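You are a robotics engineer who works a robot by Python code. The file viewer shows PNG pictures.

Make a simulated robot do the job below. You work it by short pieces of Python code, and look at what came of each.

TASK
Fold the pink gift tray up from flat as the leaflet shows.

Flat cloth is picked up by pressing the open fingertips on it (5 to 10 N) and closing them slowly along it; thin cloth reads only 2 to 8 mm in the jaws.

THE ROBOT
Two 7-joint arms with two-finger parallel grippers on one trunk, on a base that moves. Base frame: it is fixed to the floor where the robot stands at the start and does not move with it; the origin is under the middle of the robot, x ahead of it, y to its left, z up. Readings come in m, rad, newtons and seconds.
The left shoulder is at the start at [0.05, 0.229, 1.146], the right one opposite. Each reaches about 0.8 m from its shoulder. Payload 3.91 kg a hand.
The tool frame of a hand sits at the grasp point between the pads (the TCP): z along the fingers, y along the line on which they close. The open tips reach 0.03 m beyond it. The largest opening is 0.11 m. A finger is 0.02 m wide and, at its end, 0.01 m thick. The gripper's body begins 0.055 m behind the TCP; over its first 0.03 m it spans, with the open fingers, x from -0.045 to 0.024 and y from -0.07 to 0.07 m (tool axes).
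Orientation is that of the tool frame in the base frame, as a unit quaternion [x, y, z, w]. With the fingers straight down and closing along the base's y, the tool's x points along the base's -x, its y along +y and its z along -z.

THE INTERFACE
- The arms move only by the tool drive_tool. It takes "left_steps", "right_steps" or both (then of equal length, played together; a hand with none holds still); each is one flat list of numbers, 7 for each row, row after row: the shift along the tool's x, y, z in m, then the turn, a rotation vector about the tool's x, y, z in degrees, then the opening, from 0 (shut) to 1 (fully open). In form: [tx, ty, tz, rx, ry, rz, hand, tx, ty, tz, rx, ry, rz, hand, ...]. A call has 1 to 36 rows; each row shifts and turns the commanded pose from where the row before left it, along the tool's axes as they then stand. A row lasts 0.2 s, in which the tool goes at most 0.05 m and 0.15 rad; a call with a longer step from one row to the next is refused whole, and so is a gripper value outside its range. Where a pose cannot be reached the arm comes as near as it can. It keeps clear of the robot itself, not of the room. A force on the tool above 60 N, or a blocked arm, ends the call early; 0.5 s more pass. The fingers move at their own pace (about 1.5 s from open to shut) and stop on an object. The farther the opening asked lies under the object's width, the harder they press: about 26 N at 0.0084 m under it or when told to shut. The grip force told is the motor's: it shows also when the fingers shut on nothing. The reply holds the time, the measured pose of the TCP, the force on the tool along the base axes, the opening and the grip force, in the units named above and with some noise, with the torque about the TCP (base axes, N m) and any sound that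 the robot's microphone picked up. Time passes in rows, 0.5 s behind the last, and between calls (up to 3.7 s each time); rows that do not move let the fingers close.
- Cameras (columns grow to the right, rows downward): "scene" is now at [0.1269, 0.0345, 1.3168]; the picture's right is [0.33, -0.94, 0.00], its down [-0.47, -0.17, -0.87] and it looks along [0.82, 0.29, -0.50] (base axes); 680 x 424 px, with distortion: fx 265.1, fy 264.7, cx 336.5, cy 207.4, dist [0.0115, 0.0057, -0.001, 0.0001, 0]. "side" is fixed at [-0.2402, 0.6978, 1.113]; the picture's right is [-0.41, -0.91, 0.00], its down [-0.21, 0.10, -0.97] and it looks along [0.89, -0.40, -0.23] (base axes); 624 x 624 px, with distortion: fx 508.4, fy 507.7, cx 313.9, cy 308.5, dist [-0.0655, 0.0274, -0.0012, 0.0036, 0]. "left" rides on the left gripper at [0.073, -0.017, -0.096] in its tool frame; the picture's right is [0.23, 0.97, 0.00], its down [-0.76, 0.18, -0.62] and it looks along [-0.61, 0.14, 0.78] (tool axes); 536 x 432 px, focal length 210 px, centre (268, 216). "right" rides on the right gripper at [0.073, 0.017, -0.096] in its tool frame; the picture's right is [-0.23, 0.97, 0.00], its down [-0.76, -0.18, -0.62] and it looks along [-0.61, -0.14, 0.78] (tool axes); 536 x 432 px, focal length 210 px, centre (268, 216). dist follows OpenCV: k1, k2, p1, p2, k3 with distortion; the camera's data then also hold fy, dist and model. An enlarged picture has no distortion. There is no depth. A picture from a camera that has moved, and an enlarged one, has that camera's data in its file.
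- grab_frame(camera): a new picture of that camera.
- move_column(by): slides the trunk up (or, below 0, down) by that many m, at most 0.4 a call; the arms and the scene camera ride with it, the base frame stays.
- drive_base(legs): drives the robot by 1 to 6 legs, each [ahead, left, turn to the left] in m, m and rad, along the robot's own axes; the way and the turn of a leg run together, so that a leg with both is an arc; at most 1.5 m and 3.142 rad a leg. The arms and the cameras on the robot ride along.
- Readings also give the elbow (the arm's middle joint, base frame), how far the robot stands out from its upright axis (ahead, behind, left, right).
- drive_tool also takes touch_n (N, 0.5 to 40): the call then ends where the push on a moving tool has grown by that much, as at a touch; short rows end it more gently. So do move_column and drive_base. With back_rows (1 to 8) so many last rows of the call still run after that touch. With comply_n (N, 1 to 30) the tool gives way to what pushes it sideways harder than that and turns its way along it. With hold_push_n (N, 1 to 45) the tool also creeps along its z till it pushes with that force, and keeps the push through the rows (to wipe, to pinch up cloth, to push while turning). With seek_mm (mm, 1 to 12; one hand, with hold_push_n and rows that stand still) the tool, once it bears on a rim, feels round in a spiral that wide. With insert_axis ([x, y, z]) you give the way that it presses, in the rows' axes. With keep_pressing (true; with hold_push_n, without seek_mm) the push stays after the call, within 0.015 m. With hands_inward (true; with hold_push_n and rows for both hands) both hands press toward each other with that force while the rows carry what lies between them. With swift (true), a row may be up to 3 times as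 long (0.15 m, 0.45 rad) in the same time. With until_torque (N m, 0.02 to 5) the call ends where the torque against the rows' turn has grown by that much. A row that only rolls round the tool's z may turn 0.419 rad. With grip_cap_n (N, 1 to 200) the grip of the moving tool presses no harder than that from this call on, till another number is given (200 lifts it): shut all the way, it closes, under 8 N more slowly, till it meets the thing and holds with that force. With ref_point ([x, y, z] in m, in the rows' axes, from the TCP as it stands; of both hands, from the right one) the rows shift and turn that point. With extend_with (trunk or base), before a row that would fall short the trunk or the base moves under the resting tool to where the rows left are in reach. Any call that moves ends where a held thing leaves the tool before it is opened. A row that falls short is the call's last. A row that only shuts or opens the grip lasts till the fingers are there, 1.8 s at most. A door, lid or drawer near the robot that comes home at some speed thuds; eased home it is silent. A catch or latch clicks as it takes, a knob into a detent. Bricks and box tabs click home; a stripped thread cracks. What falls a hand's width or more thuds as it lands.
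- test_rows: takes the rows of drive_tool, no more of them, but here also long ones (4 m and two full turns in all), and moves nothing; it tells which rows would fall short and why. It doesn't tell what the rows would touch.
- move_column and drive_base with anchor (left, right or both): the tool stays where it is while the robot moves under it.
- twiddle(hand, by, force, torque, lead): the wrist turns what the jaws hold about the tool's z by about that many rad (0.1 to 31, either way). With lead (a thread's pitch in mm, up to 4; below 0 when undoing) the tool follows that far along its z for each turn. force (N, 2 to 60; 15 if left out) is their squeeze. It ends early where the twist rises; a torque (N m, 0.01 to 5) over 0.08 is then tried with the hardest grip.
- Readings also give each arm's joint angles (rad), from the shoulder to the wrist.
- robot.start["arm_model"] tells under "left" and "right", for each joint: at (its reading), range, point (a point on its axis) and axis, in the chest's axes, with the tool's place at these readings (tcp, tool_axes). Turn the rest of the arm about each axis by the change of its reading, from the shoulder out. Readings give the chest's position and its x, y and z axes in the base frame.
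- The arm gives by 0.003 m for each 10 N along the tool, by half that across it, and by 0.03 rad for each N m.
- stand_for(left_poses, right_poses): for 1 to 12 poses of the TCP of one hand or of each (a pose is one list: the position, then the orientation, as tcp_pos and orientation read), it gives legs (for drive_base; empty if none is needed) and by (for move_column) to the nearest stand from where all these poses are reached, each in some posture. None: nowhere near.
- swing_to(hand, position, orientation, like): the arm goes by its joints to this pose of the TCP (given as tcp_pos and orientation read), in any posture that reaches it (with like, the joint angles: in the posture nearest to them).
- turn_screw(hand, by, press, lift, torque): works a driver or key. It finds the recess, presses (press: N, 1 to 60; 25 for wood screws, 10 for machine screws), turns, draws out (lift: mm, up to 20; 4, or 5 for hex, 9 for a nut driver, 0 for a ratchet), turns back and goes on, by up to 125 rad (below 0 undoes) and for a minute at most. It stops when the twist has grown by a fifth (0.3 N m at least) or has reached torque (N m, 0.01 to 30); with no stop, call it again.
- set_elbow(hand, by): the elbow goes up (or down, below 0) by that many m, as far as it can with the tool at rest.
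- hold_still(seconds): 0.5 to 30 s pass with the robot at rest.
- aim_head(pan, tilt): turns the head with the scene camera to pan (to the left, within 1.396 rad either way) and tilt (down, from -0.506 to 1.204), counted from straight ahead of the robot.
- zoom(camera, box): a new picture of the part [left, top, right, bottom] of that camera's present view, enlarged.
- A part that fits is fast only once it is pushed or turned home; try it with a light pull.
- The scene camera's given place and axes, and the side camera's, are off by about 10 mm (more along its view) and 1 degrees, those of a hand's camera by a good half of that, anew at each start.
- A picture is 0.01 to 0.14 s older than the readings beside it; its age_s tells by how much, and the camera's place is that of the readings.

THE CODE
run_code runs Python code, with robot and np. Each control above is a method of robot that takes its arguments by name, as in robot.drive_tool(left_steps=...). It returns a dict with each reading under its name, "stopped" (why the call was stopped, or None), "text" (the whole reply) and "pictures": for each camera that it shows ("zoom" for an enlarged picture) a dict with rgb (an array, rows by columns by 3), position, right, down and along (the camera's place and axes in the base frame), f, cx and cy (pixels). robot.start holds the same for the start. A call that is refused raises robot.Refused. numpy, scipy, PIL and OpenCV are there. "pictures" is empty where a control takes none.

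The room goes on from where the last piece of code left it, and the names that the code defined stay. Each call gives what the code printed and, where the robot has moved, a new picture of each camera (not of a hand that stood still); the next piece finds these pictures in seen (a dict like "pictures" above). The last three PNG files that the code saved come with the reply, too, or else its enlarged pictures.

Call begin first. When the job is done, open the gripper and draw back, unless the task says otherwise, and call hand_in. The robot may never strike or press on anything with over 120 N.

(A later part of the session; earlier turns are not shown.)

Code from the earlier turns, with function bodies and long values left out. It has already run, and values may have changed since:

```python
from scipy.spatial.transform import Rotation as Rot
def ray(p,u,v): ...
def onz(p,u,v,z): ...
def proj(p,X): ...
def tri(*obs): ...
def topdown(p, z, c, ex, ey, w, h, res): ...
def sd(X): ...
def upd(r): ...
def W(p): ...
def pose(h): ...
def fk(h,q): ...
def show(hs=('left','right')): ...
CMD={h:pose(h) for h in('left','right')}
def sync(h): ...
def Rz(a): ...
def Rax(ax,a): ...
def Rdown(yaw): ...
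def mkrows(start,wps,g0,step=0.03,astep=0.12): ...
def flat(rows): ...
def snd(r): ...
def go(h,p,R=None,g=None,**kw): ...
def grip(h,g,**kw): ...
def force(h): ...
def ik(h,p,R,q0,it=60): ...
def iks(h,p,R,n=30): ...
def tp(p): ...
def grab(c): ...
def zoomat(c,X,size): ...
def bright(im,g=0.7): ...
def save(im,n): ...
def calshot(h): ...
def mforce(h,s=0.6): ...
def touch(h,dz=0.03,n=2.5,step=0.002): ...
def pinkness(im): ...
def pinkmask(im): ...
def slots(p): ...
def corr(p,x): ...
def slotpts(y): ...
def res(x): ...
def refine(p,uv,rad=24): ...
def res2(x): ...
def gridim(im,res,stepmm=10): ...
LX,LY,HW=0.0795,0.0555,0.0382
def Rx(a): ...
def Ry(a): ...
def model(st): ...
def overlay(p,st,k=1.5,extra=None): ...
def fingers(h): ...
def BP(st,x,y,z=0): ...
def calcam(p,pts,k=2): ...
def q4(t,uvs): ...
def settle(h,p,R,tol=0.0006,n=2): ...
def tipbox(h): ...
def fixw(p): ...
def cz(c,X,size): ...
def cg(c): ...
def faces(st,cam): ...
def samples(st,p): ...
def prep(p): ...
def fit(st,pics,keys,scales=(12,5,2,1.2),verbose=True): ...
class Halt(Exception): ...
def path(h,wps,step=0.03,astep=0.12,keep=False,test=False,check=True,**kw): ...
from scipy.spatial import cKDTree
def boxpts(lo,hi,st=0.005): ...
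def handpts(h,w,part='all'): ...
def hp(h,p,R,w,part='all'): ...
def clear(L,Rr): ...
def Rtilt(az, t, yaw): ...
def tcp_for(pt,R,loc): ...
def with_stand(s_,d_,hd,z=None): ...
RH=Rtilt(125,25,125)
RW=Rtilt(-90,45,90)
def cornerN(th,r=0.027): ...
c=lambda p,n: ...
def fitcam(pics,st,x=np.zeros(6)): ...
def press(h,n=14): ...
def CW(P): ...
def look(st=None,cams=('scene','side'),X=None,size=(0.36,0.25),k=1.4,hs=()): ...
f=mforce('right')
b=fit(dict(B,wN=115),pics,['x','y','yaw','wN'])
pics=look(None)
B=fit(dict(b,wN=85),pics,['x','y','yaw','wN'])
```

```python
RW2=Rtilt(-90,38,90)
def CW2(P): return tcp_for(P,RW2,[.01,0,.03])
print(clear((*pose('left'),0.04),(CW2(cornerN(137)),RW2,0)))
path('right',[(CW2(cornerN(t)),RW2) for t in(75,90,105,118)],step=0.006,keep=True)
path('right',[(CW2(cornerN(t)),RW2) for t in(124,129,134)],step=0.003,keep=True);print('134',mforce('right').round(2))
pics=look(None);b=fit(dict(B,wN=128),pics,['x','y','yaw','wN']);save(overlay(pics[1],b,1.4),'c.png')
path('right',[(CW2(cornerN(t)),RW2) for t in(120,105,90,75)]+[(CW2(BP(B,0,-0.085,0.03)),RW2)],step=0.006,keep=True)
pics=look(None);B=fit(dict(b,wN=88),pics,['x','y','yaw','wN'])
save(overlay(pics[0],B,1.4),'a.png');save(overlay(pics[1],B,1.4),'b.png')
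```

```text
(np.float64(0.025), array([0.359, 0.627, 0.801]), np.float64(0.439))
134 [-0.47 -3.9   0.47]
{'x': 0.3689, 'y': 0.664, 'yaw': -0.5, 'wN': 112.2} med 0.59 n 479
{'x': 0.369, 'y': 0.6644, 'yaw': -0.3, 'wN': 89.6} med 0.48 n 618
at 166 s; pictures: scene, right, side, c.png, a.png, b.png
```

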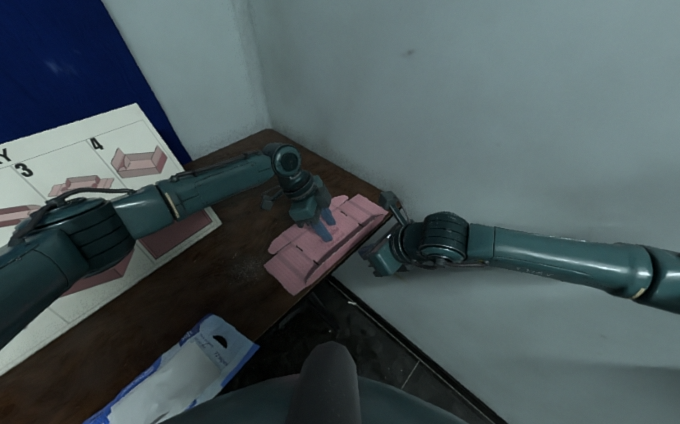

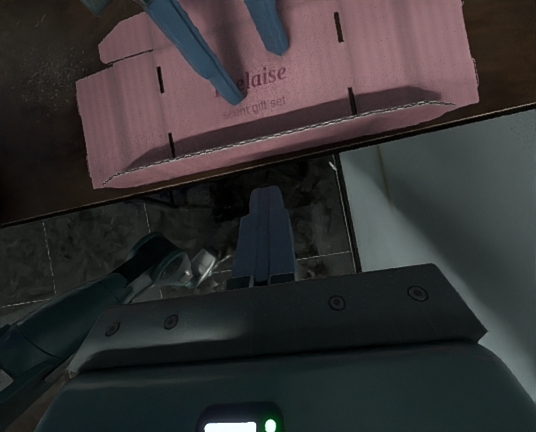

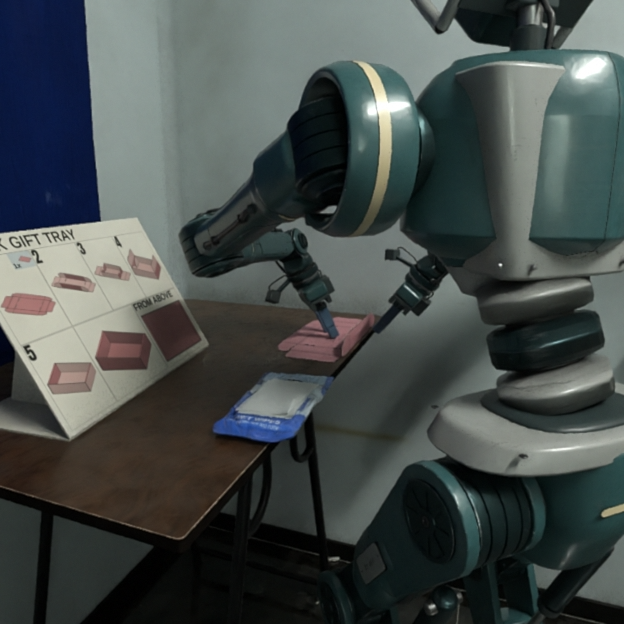

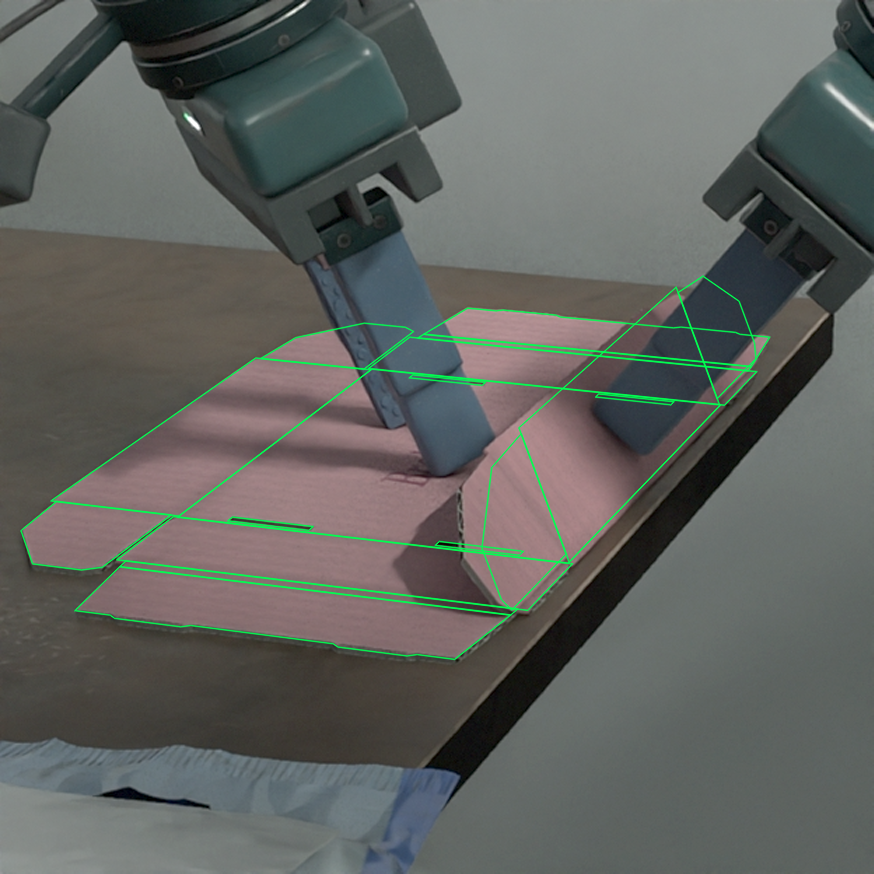

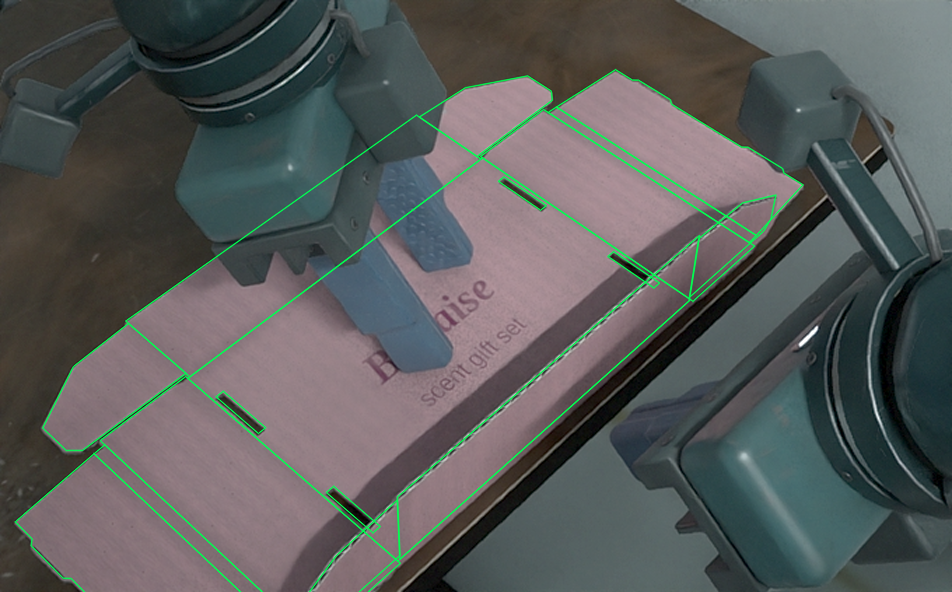

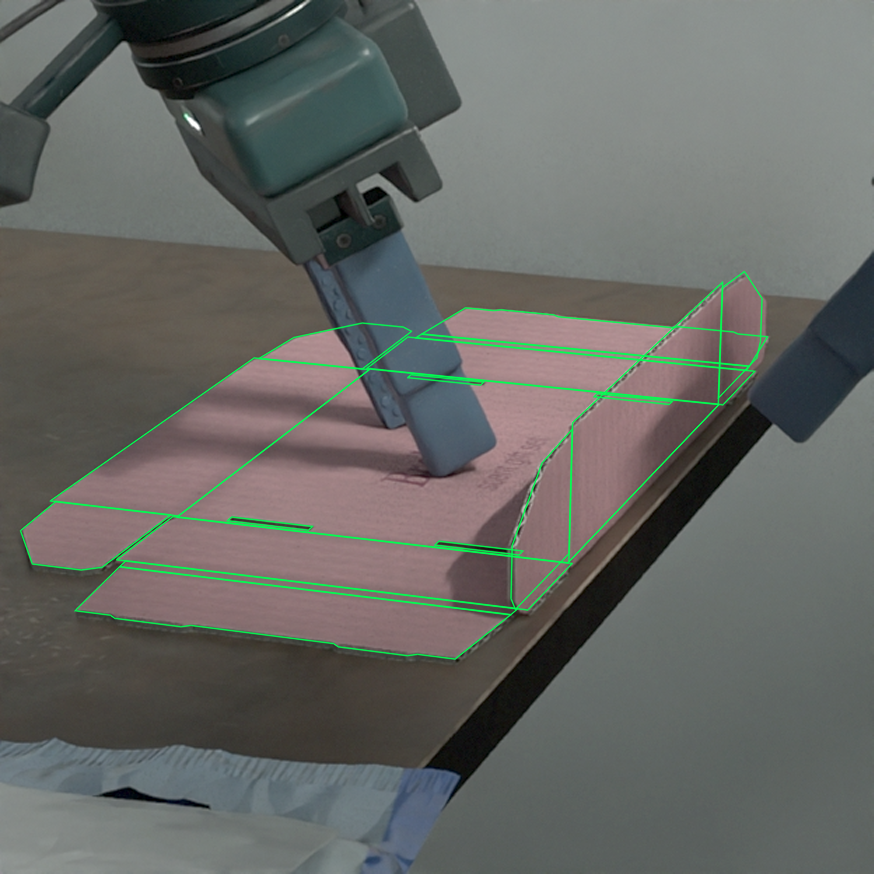

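```python
go('right',CW2(BP(B,0.0,-0.19,0.07)),RW2,keep=True)
go('left',pose('left')[0]+[-0.003,0.004,0.07]);show()
for p,y in[([0.369,0.607,0.82],0),([0.369,0.607,0.82],180),([0.406,0.70,0.845],90),([0.294,0.70,0.845],-90),([0.34,0.72,0.82],180),([0.34,0.72,0.82],0)]:
    o=sorted(iks('left',p,Rdown(y),10),key=lambda t:-t[2]);print(p,y)
    for q,e,m in o[:3]: print('  ',q.round(2),e.round(2),round(m,2))
```

```text
left p [0.3646 0.686  0.8761] z [ 0.241 -0.345 -0.907] y [0.82  0.572 0.001] F [ 0.6 -0.4 -0.1] w 0.0394 gf 0.0 elb [0.019 0.769 1.041] q [ 1.2   0.4  -1.26  1.29  1.53 -1.33 -0.88]
right p [0.3684 0.4496 0.8666] z [ 0.003  0.619 -0.785] y [ 1.    -0.004  0.   ] F [-0.6 -0.2  0. ] w 0.0 gf 20.2 elb [0.456 0.046 1.065] q [ 1.05  1.12 -1.52  2.31 -2.33  0.81  0.5 ]
t 168.5 stopped None
[0.369, 0.607, 0.82] 0
   [ 1.28  0.11 -1.58  1.25  1.31 -1.44 -2.7 ] [0.09 0.72 1.05] 0.3
   [ 0.94  0.02 -1.04  1.25  0.8  -1.76 -2.88] [0.08 0.67 0.97] 0.12
   [ 0.84 -0.05 -0.88  1.25  0.61 -1.84 -2.97] [0.08 0.65 0.95] 0.03
[0.369, 0.607, 0.82] 180
   [ 1.21  0.11 -1.47  1.25  1.21 -1.51  0.42] [0.09 0.71 1.03] 0.49
   [ 1.26  0.11 -1.55  1.25 -1.86  1.46 -2.7 ] [0.09 0.72 1.05] 0.3
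   [ 0.84 -0.05 -0.88  1.25 -2.53  1.84 -2.97] [0.08 0.65 0.95] 0.03
[0.406, 0.7, 0.845] 90
   [ 1.33  0.06 -1.49  0.86  1.35 -1.47 -1.48] [0.11 0.71 1.07] 0.46
   [ 0.92 -0.35 -0.1   0.86 -0.14 -1.81 -1.97] [0.13 0.59 0.98] 0.05
   [ 0.97 -0.18 -0.49  0.86 -2.83  1.8   1.36] [0.12 0.63 0.99] 0.03
[0.294, 0.7, 0.845] -90
   [ 1.11  0.43 -1.25  1.52  1.14 -1.65  1.86] [0.   0.77 1.02] 0.35
   [ 1.06  0.42 -1.18  1.52 -2.04  1.69 -1.3 ] [0.   0.76 1.01] 0.31
[0.34, 0.72, 0.82] 180
   [ 1.23  0.31 -1.44  1.21  1.26 -1.48  0.18] [0.04 0.76 1.04] 0.53
   [ 1.21  0.31 -1.4   1.21 -1.92  1.5  -2.97] [0.04 0.75 1.04] 0.03
   [ 0.76 -0.03 -0.46  1.21 -2.83  1.9   2.9 ] [0.06 0.65 0.93] 0.03
[0.34, 0.72, 0.82] 0
   [ 1.28  0.31 -1.52  1.21  1.32 -1.43 -2.95] [0.05 0.76 1.06] 0.06
   [ 0.68 -0.37  0.05  1.21  2.8   1.9  -0.62] [0.1  0.56 0.93] 0.03
   [ 1.8   0.05 -2.54  1.21 -0.85  0.85  0.04] [0.11 0.72 1.2 ] 0.03
at 168 s; pictures: scene, right, left, side
```

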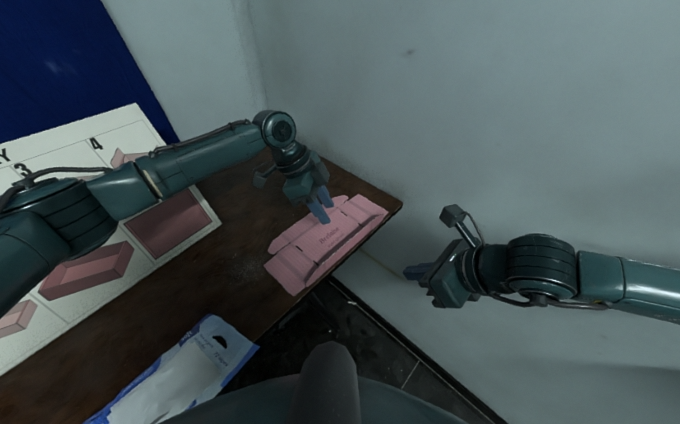

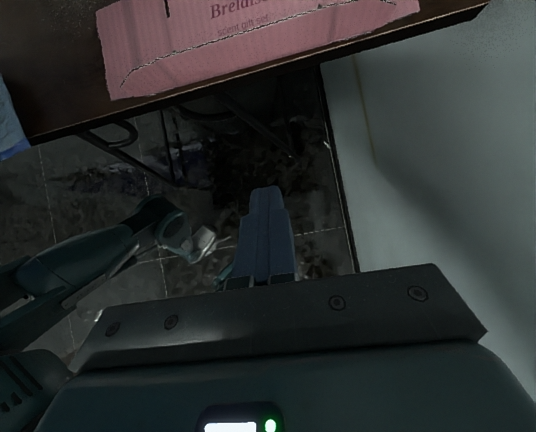

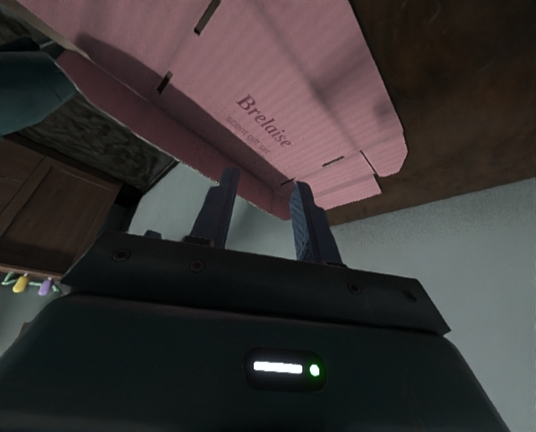

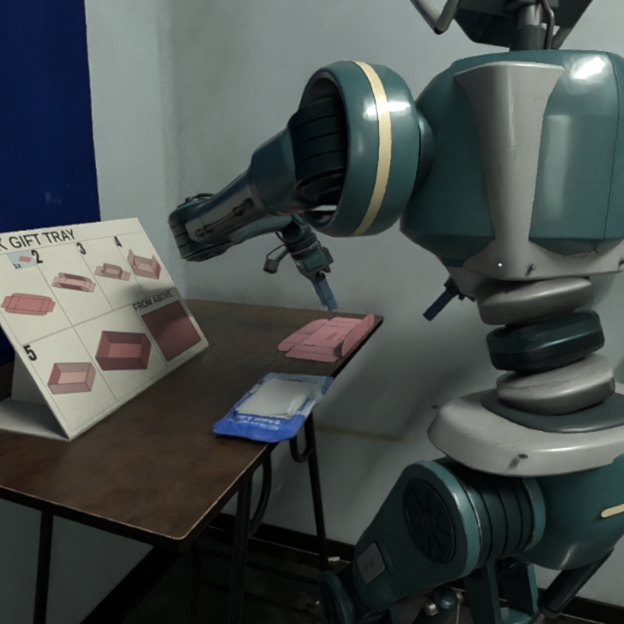

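```python
def wallgrip_pose(st,side,yawoff,x=0.0,zt=0.008):
    sg=-1 if side=='N' else 1
    return BP(st,x,sg*(LY+0.0012),zt+0.03),Rdown(st['yaw']+yawoff)
pg,Rg=wallgrip_pose(B,'N',0)
path('left',[([0.365,0.66,0.885],Rdown(70),0.25),(pg+[0,0,0.055],Rg)],keep=True)
go('left',pg,Rg,keep=True,step=0.015);settle('left',pg,Rg);show(['left'])
grip('left',0.0,grip_cap_n=12);upd(robot.hold_still(seconds=0.7));show(['left'])
go('left',pg+[0,0.005,0.025],Rg,keep=True,step=0.008)
pics=look(None)
```

```text
left p [0.3681 0.6076 0.8189] z [ 0.005 -0.002 -1.   ] y [-0.01  -1.     0.002] F [ 0.1 -0.7 -0.1] w 0.0274 gf 0.1 elb [0.095 0.717 1.06 ] q [ 1.31  0.12 -1.62  1.26  1.34 -1.41 -2.7 ]
t 175.2 stopped None
left p [0.3685 0.6064 0.8191] z [ 0.005 -0.002 -1.   ] y [-0.01  -1.     0.002] F [ 0.1 -0.1 -0.3] w 0.0018 gf 10.4 elb [0.095 0.717 1.06 ] q [ 1.3   0.12 -1.62  1.25  1.34 -1.41 -2.7 ]
t 177.2 stopped None
at 178 s; pictures: scene, left, side, a.png, b.png
```

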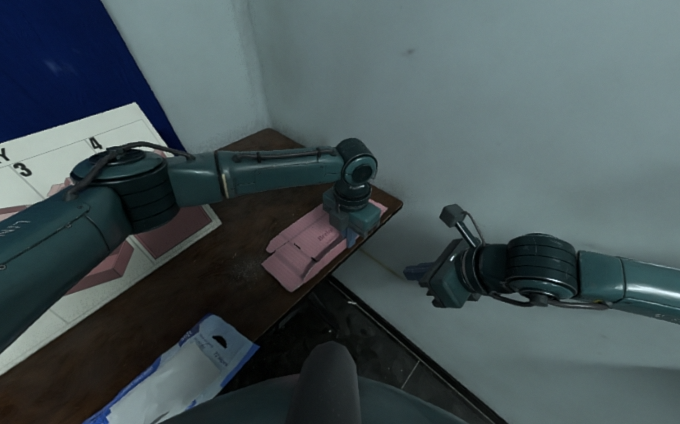

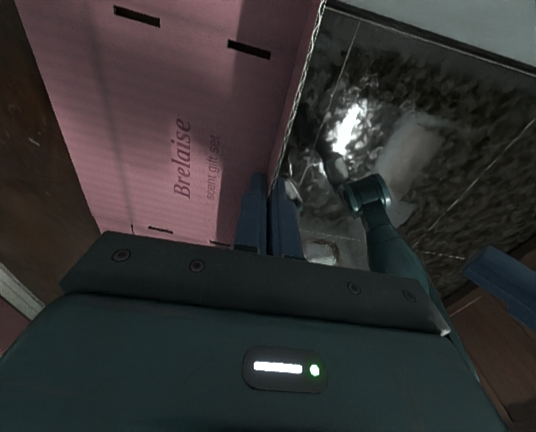

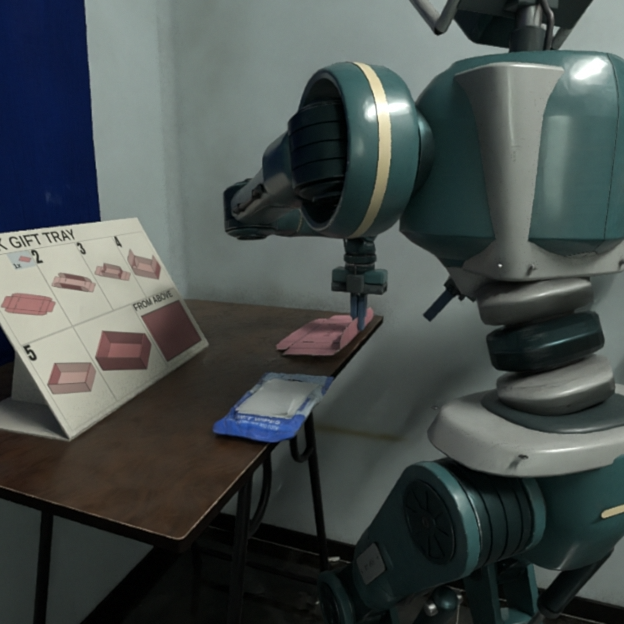

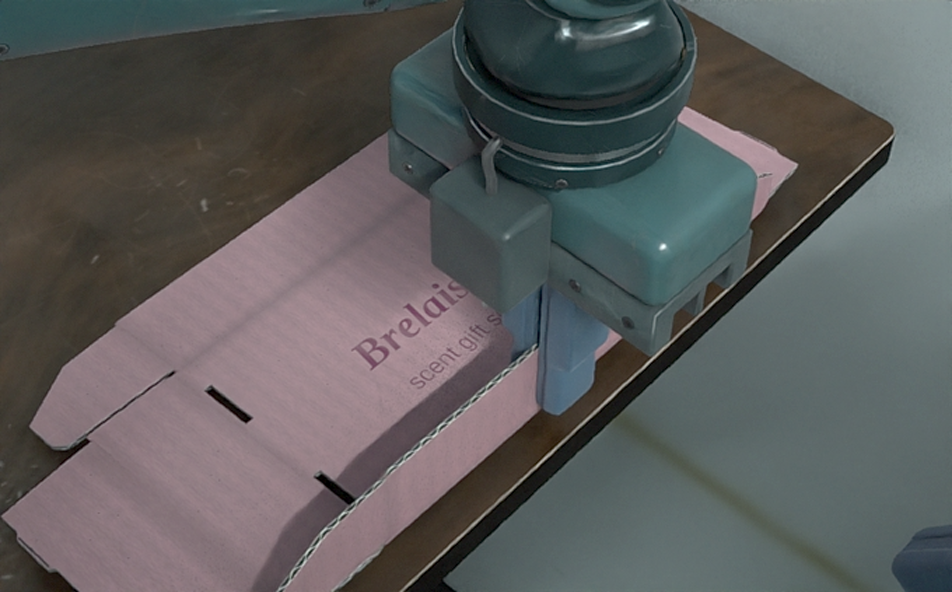

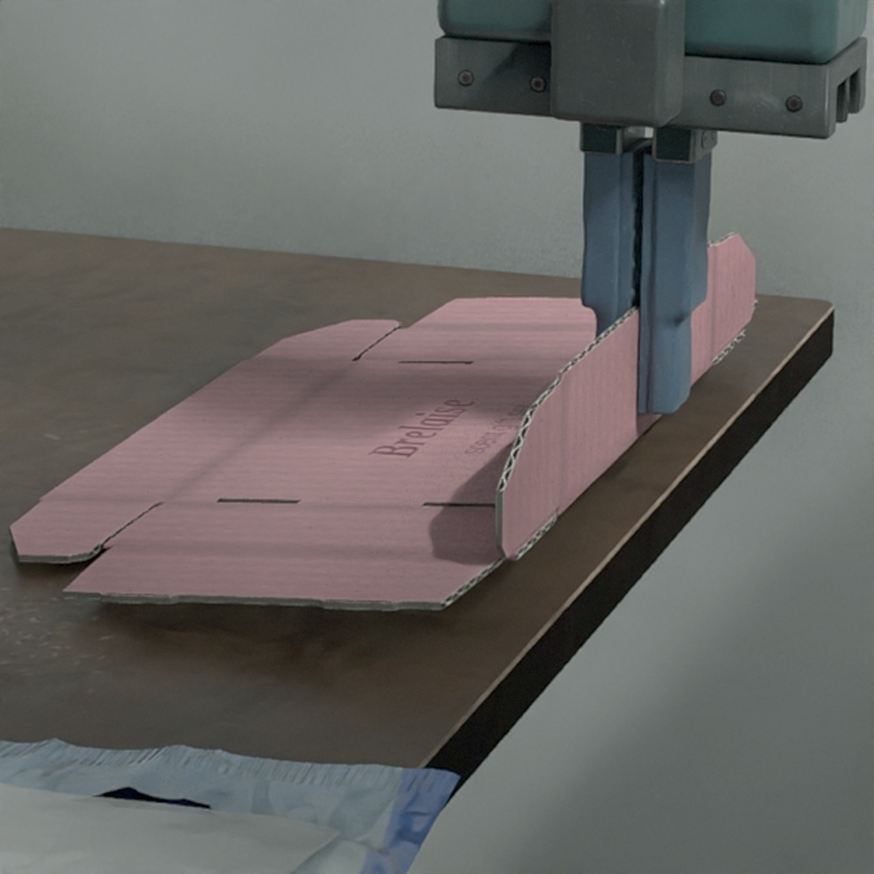

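```python
def carry(h,st0,states,hands,**kw):
    # hands: (p,R) of the hand when the blank was at st0
    p0,R0=hands;c0=np.array([st0['x'],st0['y'],0]);wps=[]
    for x,y,yaw,dz in states:
        Rr=Rz(yaw-st0['yaw']);wps.append((np.array([x,y,dz])+Rr@(p0-c0),Rr@R0))
    return path(h,wps,**kw)
sts=[(0.36,0.685,0,0.037)]+[(0.35,0.70,y,0.037) for y in range(20,161,20)]+[(0.34,0.675,180,0.037),(0.34,0.663,180,0.025)]
carry('left',B,sts,(pg,Rg),keep=True,step=0.02,astep=0.1)
carry('left',B,[(0.34,0.663,180,0.0005)],(pg,Rg),keep=True,step=0.006);show(['left'])
grip('left',0.2);upd(robot.hold_still(seconds=0.5))
go('left',CMD['left'][0]+[0,0,0.055],keep=True,step=0.015)
go('left',[0.30,0.76,0.90],RH,0.36,keep=True)
B=dict(x=0.34,y=0.663,yaw=0,wP=90,wN=0)
pics=look(None);B=fit(B,pics,['x','y','yaw','wP','wN'])
save(overlay(pics[0],B,1.4),'a.png');save(overlay(pics[1],B,1.4),'b.png')
```

```text
left p [0.3398 0.7196 0.812 ] z [-0.007  0.006 -1.   ] y [-0.003  1.     0.006] F [-0.8 -0.1  2. ] w 0.0018 gf 10.8 elb [0.042 0.755 1.038] q [ 1.21  0.3  -1.43  1.2   1.23 -1.48  0.18]
t 188.2 stopped None
{'x': 0.3429, 'y': 0.6593, 'yaw': -0.1, 'wP': 93.3, 'wN': -0.0} med 0.46 n 624
at 193 s; pictures: scene, left, side, a.png, b.png
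```

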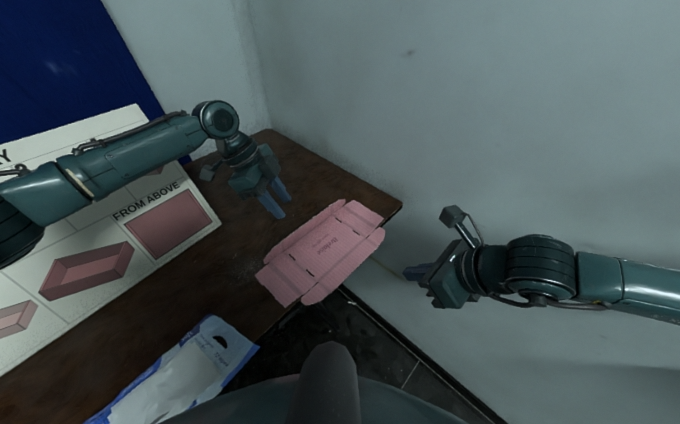

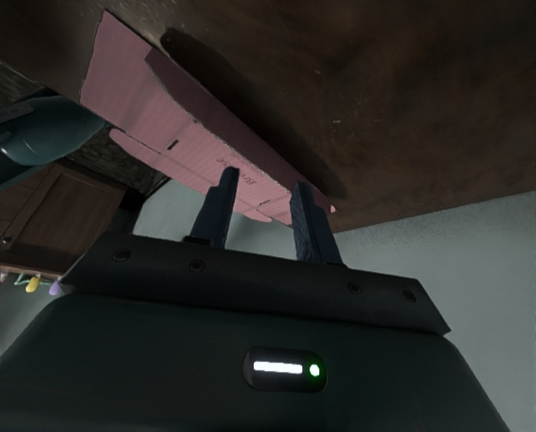

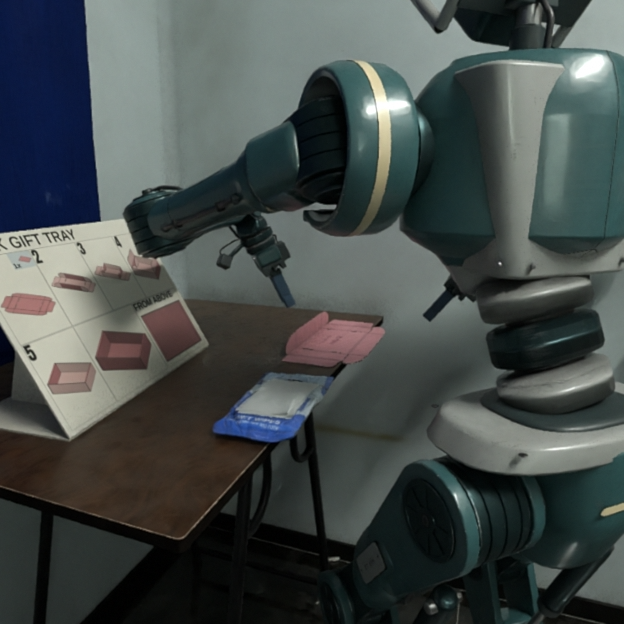

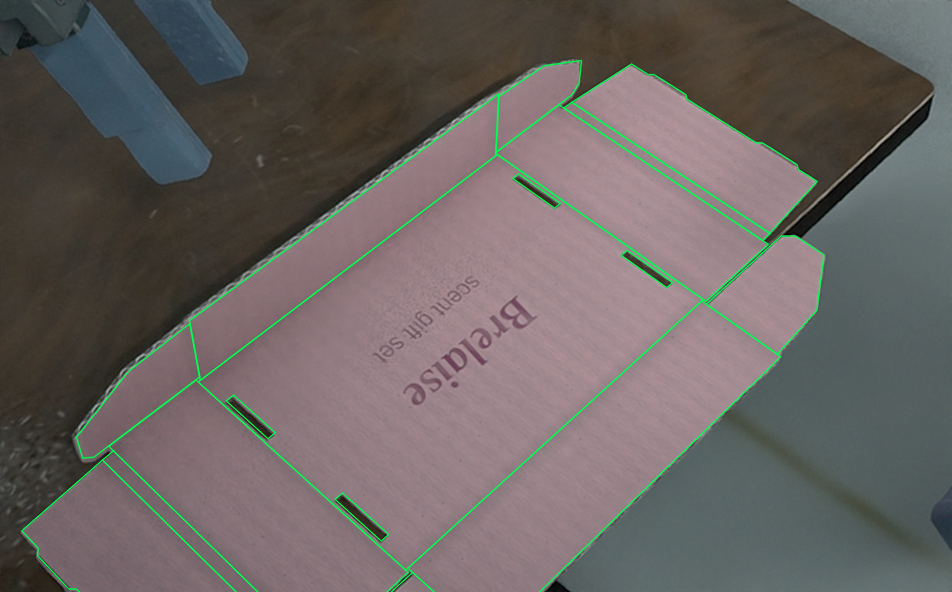

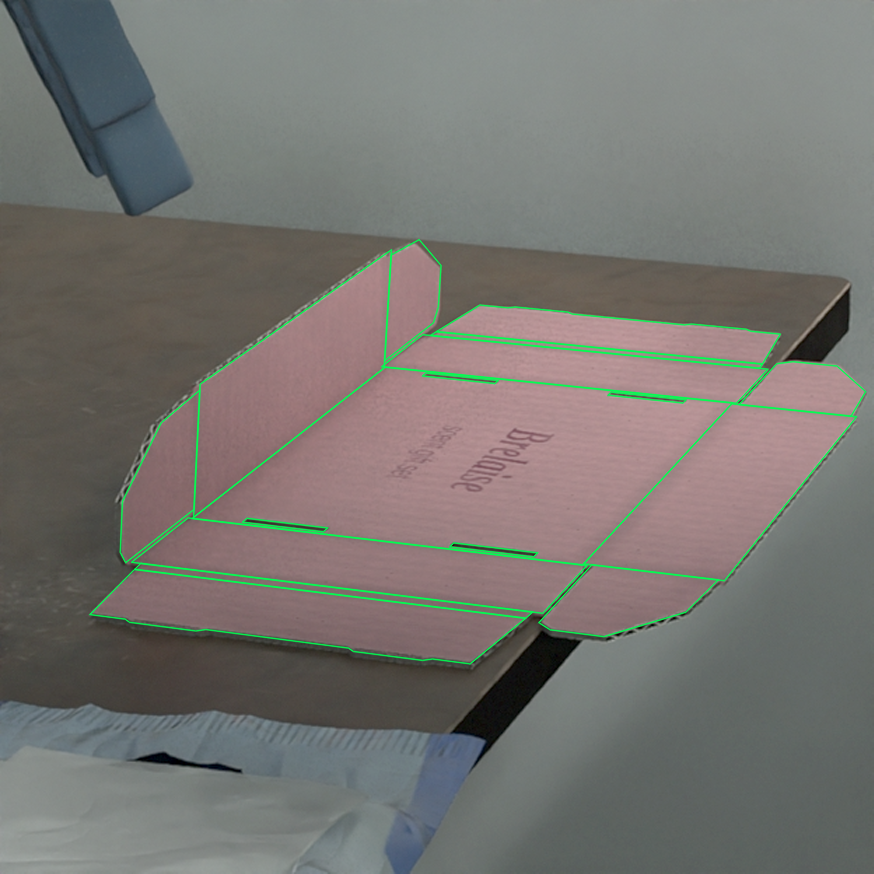

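```python
def settle(h,p,R,tol=0.0008,n=2):
    p=np.array(p,float)
    for i in range(n):
        pp,RR=pose(h);e=p-pp;er=Rot.from_matrix(R@RR.T).as_rotvec()
        if np.linalg.norm(e)<tol and np.linalg.norm(er)<0.008:break
        CMD[h]=(pp,RR);go(h,p,R,keep=True,check=False)
    CMD[h]=(p,R)
def traypts(st,skip=()):
    o=[];names=[]
    for n,P in model(st).items():
        if n.startswith('slot') or n in skip: continue
        c=P.mean(0)
        for i in range(len(P)):
            A_,B_=P[i],P[(i+1)%len(P)];k=max(2,int(np.linalg.norm(B_-A_)/0.002));E_=A_+np.linspace(0,1,k)[:,None]*(B_-A_)
            for t in np.linspace(0,1,14): o.append(E_+t*(c-E_));names+=[n]*k
    return np.vstack(o),np.array(names)
def tclear(h,p,R,w,st,skip=('base',)):
    T,N=traypts(st,skip);d,i=cKDTree(hp(h,p,R,w)).query(T)
    return {str(n):round(float(d[N==n].min())*1000,1) for n in np.unique(N) if d[N==n].min()<0.012}
pH=tcp_for(BP(B,0,0.008),RH,[0.01,0,0.03])
print(tclear('left',pH,RH,0.033,dict(B,wN=130)),clear((pH,RH,0.033),(CW2(cornerN(135)),RW2,0)))
go('left',pH+[0,0,0.06],RH,0.3);go('left',pH+[0,0,0.008],RH,keep=True);settle('left',pH+[0,0,0.008],RH)
touch('left',0.015,2.5,0.0015);press('left',14)
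go('right',CW(BP(B,0,-0.135,0.01)),RW);settle('right',CW(BP(B,0,-0.135,0.01)),RW)
path('right',[(CW(BP(B,0,-0.105,-0.026)),RW),(CW(BP(B,0,-0.083,-0.022)),RW)],step=0.02,keep=True)
show()
pics=look(None);B=fit(B,pics,['x','y','yaw','wP'])
save(overlay(pics[0],B,1.4,fingers('right')),'a.png');save(overlay(pics[1],B,1.4,fingers('right')),'b.png')
```

```text
{'wP': 10.6} (np.float64(0.02), array([0.333, 0.621, 0.802]), np.float64(0.413))
STOP stopped in row 7 (left hand): the force on the tool changed by as much as was asked; the commanded pose now li
touch [0.3411 0.6705 0.8135] F [-0.18 -0.24  0.29]
press [0.3413 0.6707 0.8131] [-4.3 -0.5 13.4] None
left p [0.3414 0.6706 0.8131] z [ 0.241 -0.349 -0.906] y [ 0.82   0.573 -0.002] F [-3.   0.4 13.3] w 0.0335 gf 0.8 elb [-0.004  0.764  1.012] q [ 1.08  0.44 -1.31  1.35  1.47 -1.22 -0.87]
right p [0.3436 0.552  0.7729] z [-0.004  0.707 -0.707] y [1.    0.007 0.001] F [ 0.3  0.8 -0.2] w 0.0 gf 19.9 elb [0.439 0.139 0.978] q [ 0.84  0.72 -1.51  1.91 -2.67  0.67  0.62]
t 204.0 stopped None
{'x': 0.343, 'y': 0.6593, 'yaw': -0.2, 'wP': 93.3, 'wN': -0.0} med 0.48 n 513
at 204 s; pictures: scene, right, left, side, a.png, b.png
```

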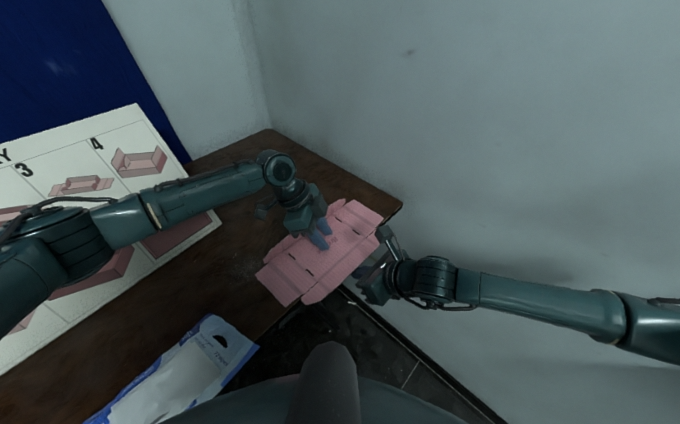

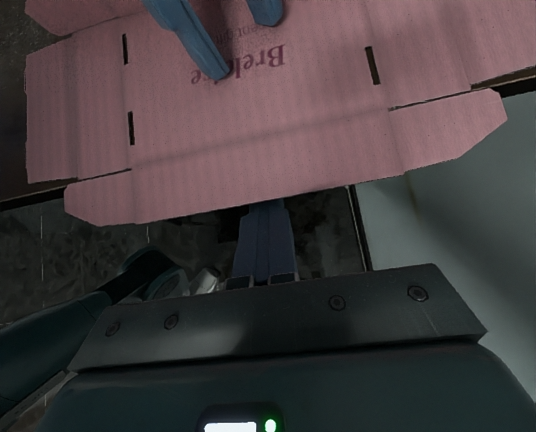

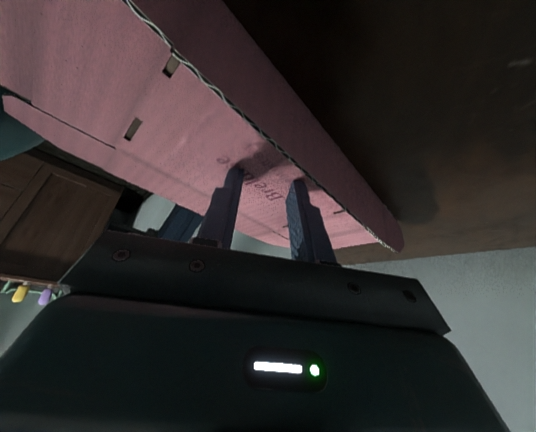

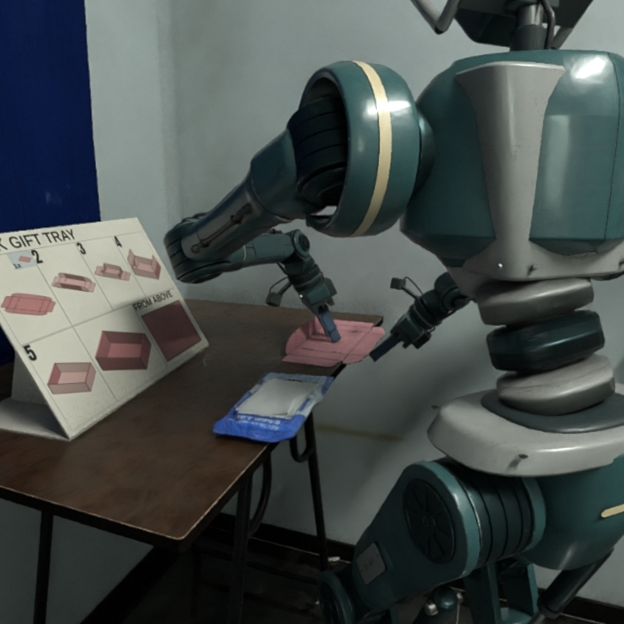

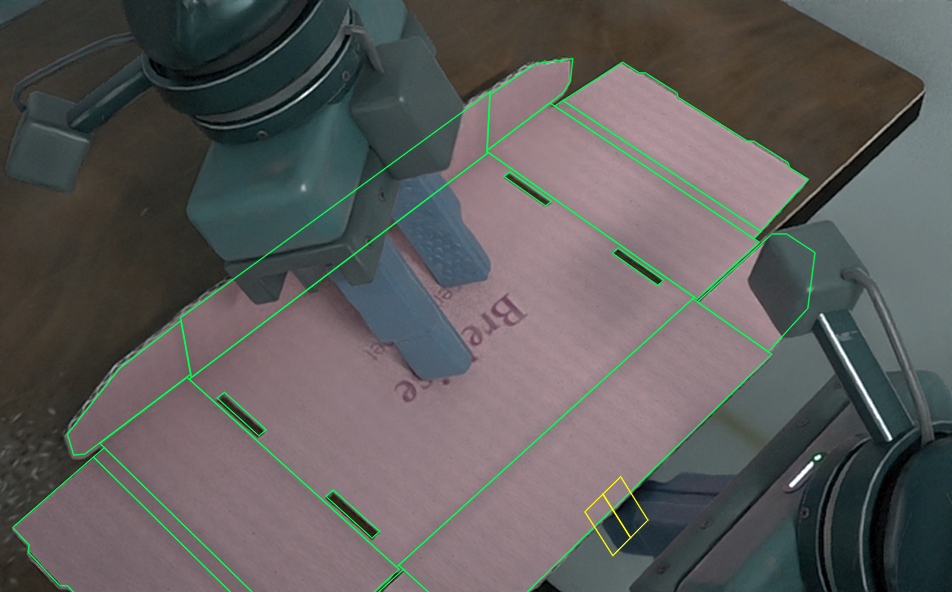

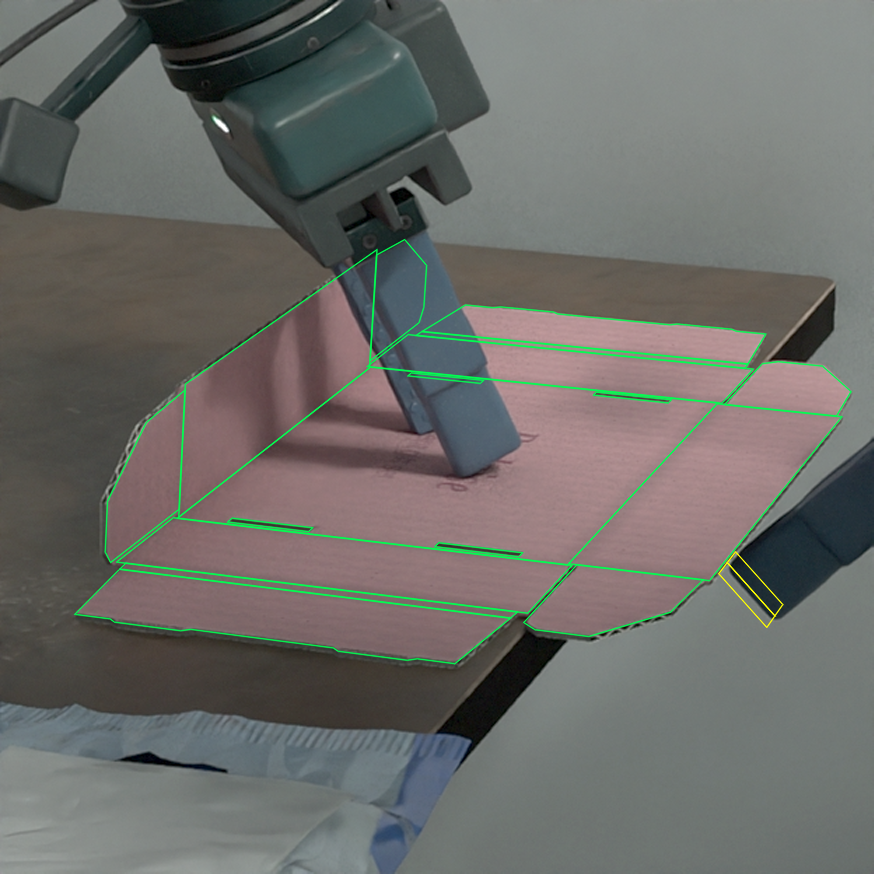

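```python
path('right',[(CW(BP(B,0,-0.082,0.0)),RW),(CW(cornerN(45)),RW),(CW(cornerN(60)),RW)]+[(CW2(cornerN(t)),RW2) for t in(75,90,105,115)],step=0.005,keep=True)
def overN(tmax):
    global B,pics
    path('right',[(CW2(cornerN(t)),RW2) for t in(tmax-10,tmax-5,tmax)],step=0.003,keep=True);print(tmax,mforce('right').round(2),pose('right')[0]-CW2(cornerN(tmax)))
    path('right',[(CW2(cornerN(t)),RW2) for t in(115,105,90,75)]+[(CW2(BP(B,0,-0.085,0.03)),RW2)],step=0.006,keep=True)
    pics=look(None);B=fit(dict(B,wN=85),pics,['x','y','yaw','wN','wP'])
    save(overlay(pics[0],B,1.4),'a.png');save(overlay(pics[1],B,1.4),'b.png')
overN(127)
```

```text
127 [ 0.62 -3.45  0.49] [ 0.0019 -0.0004  0.0012]
{'x': 0.3434, 'y': 0.6599, 'yaw': 0.0, 'wP': 93.7, 'wN': 81.8} med 0.42 n 583
at 212 s; pictures: scene, right, side, a.png, b.png
```

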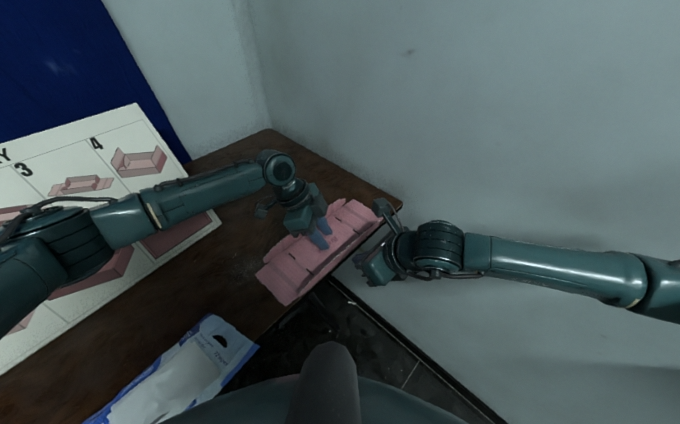

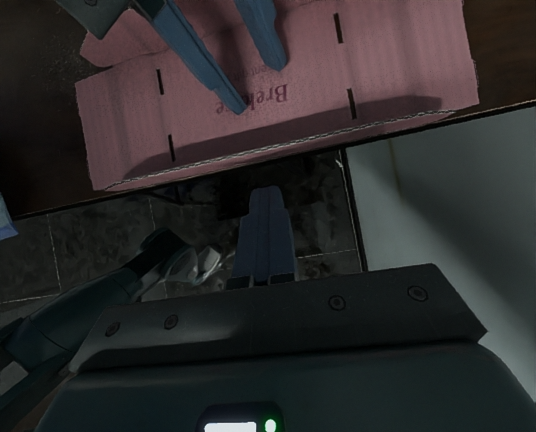

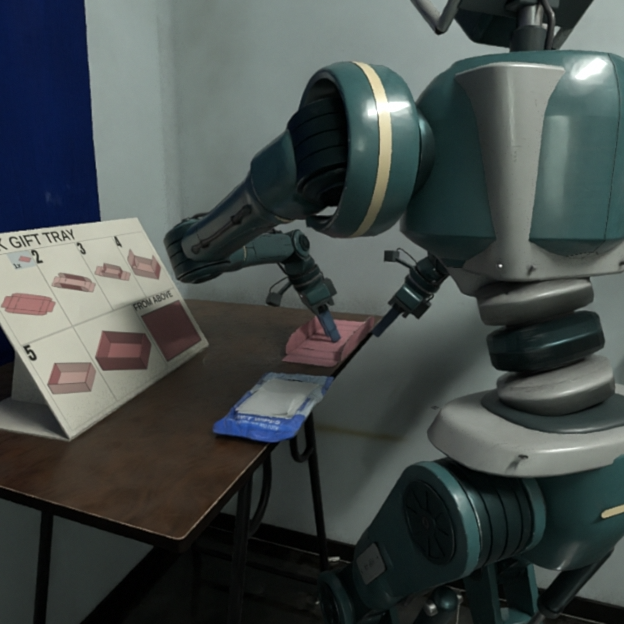

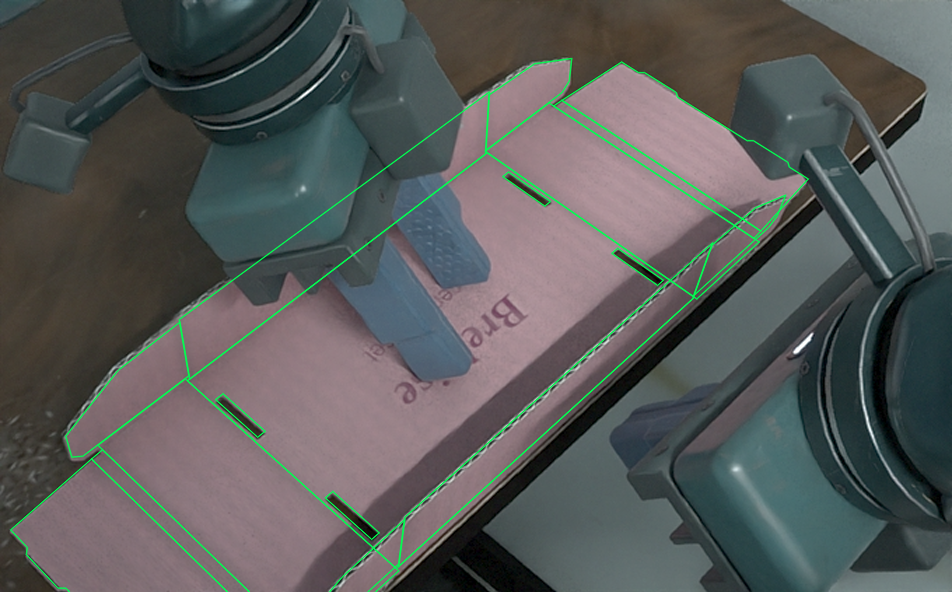

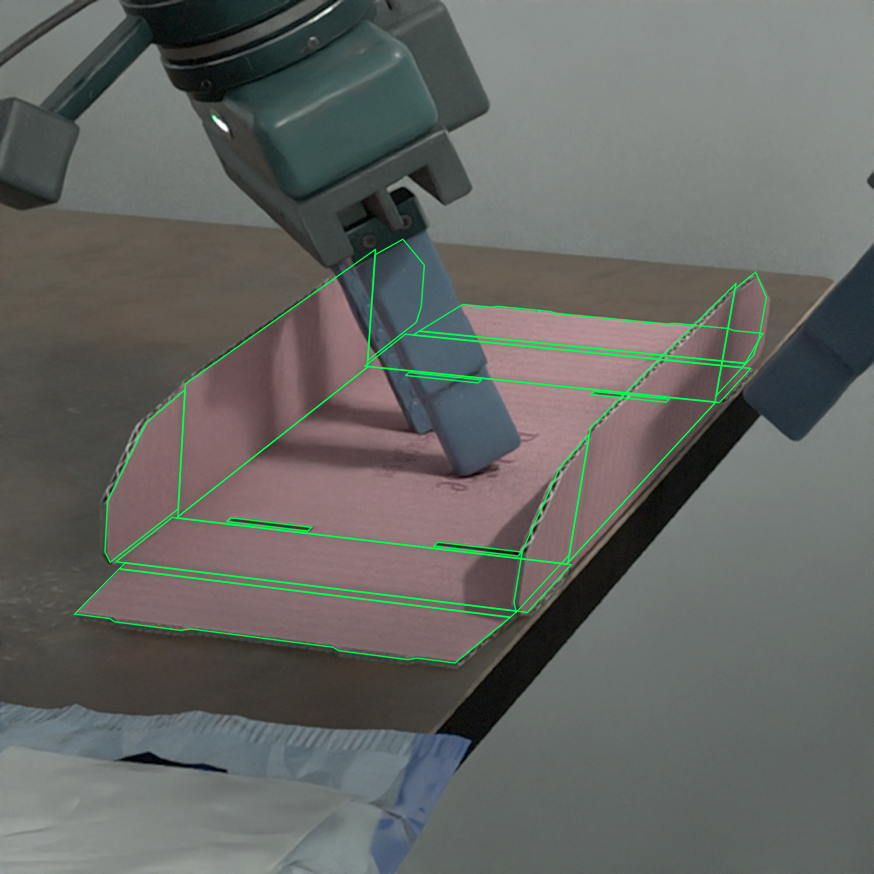

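```python
path('right',[(CW2(cornerN(t)),RW2) for t in(75,90,105,115)],step=0.006,keep=True)
overN(135)
```

```text
135 [ 0.53 -4.08  0.6 ] [ 0.0022  0.001  -0.0005]
{'x': 0.3433, 'y': 0.6598, 'yaw': -0.0, 'wP': 93.5, 'wN': 92.9} med 0.43 n 570
at 219 s; pictures: scene, side, a.png, b.png
```

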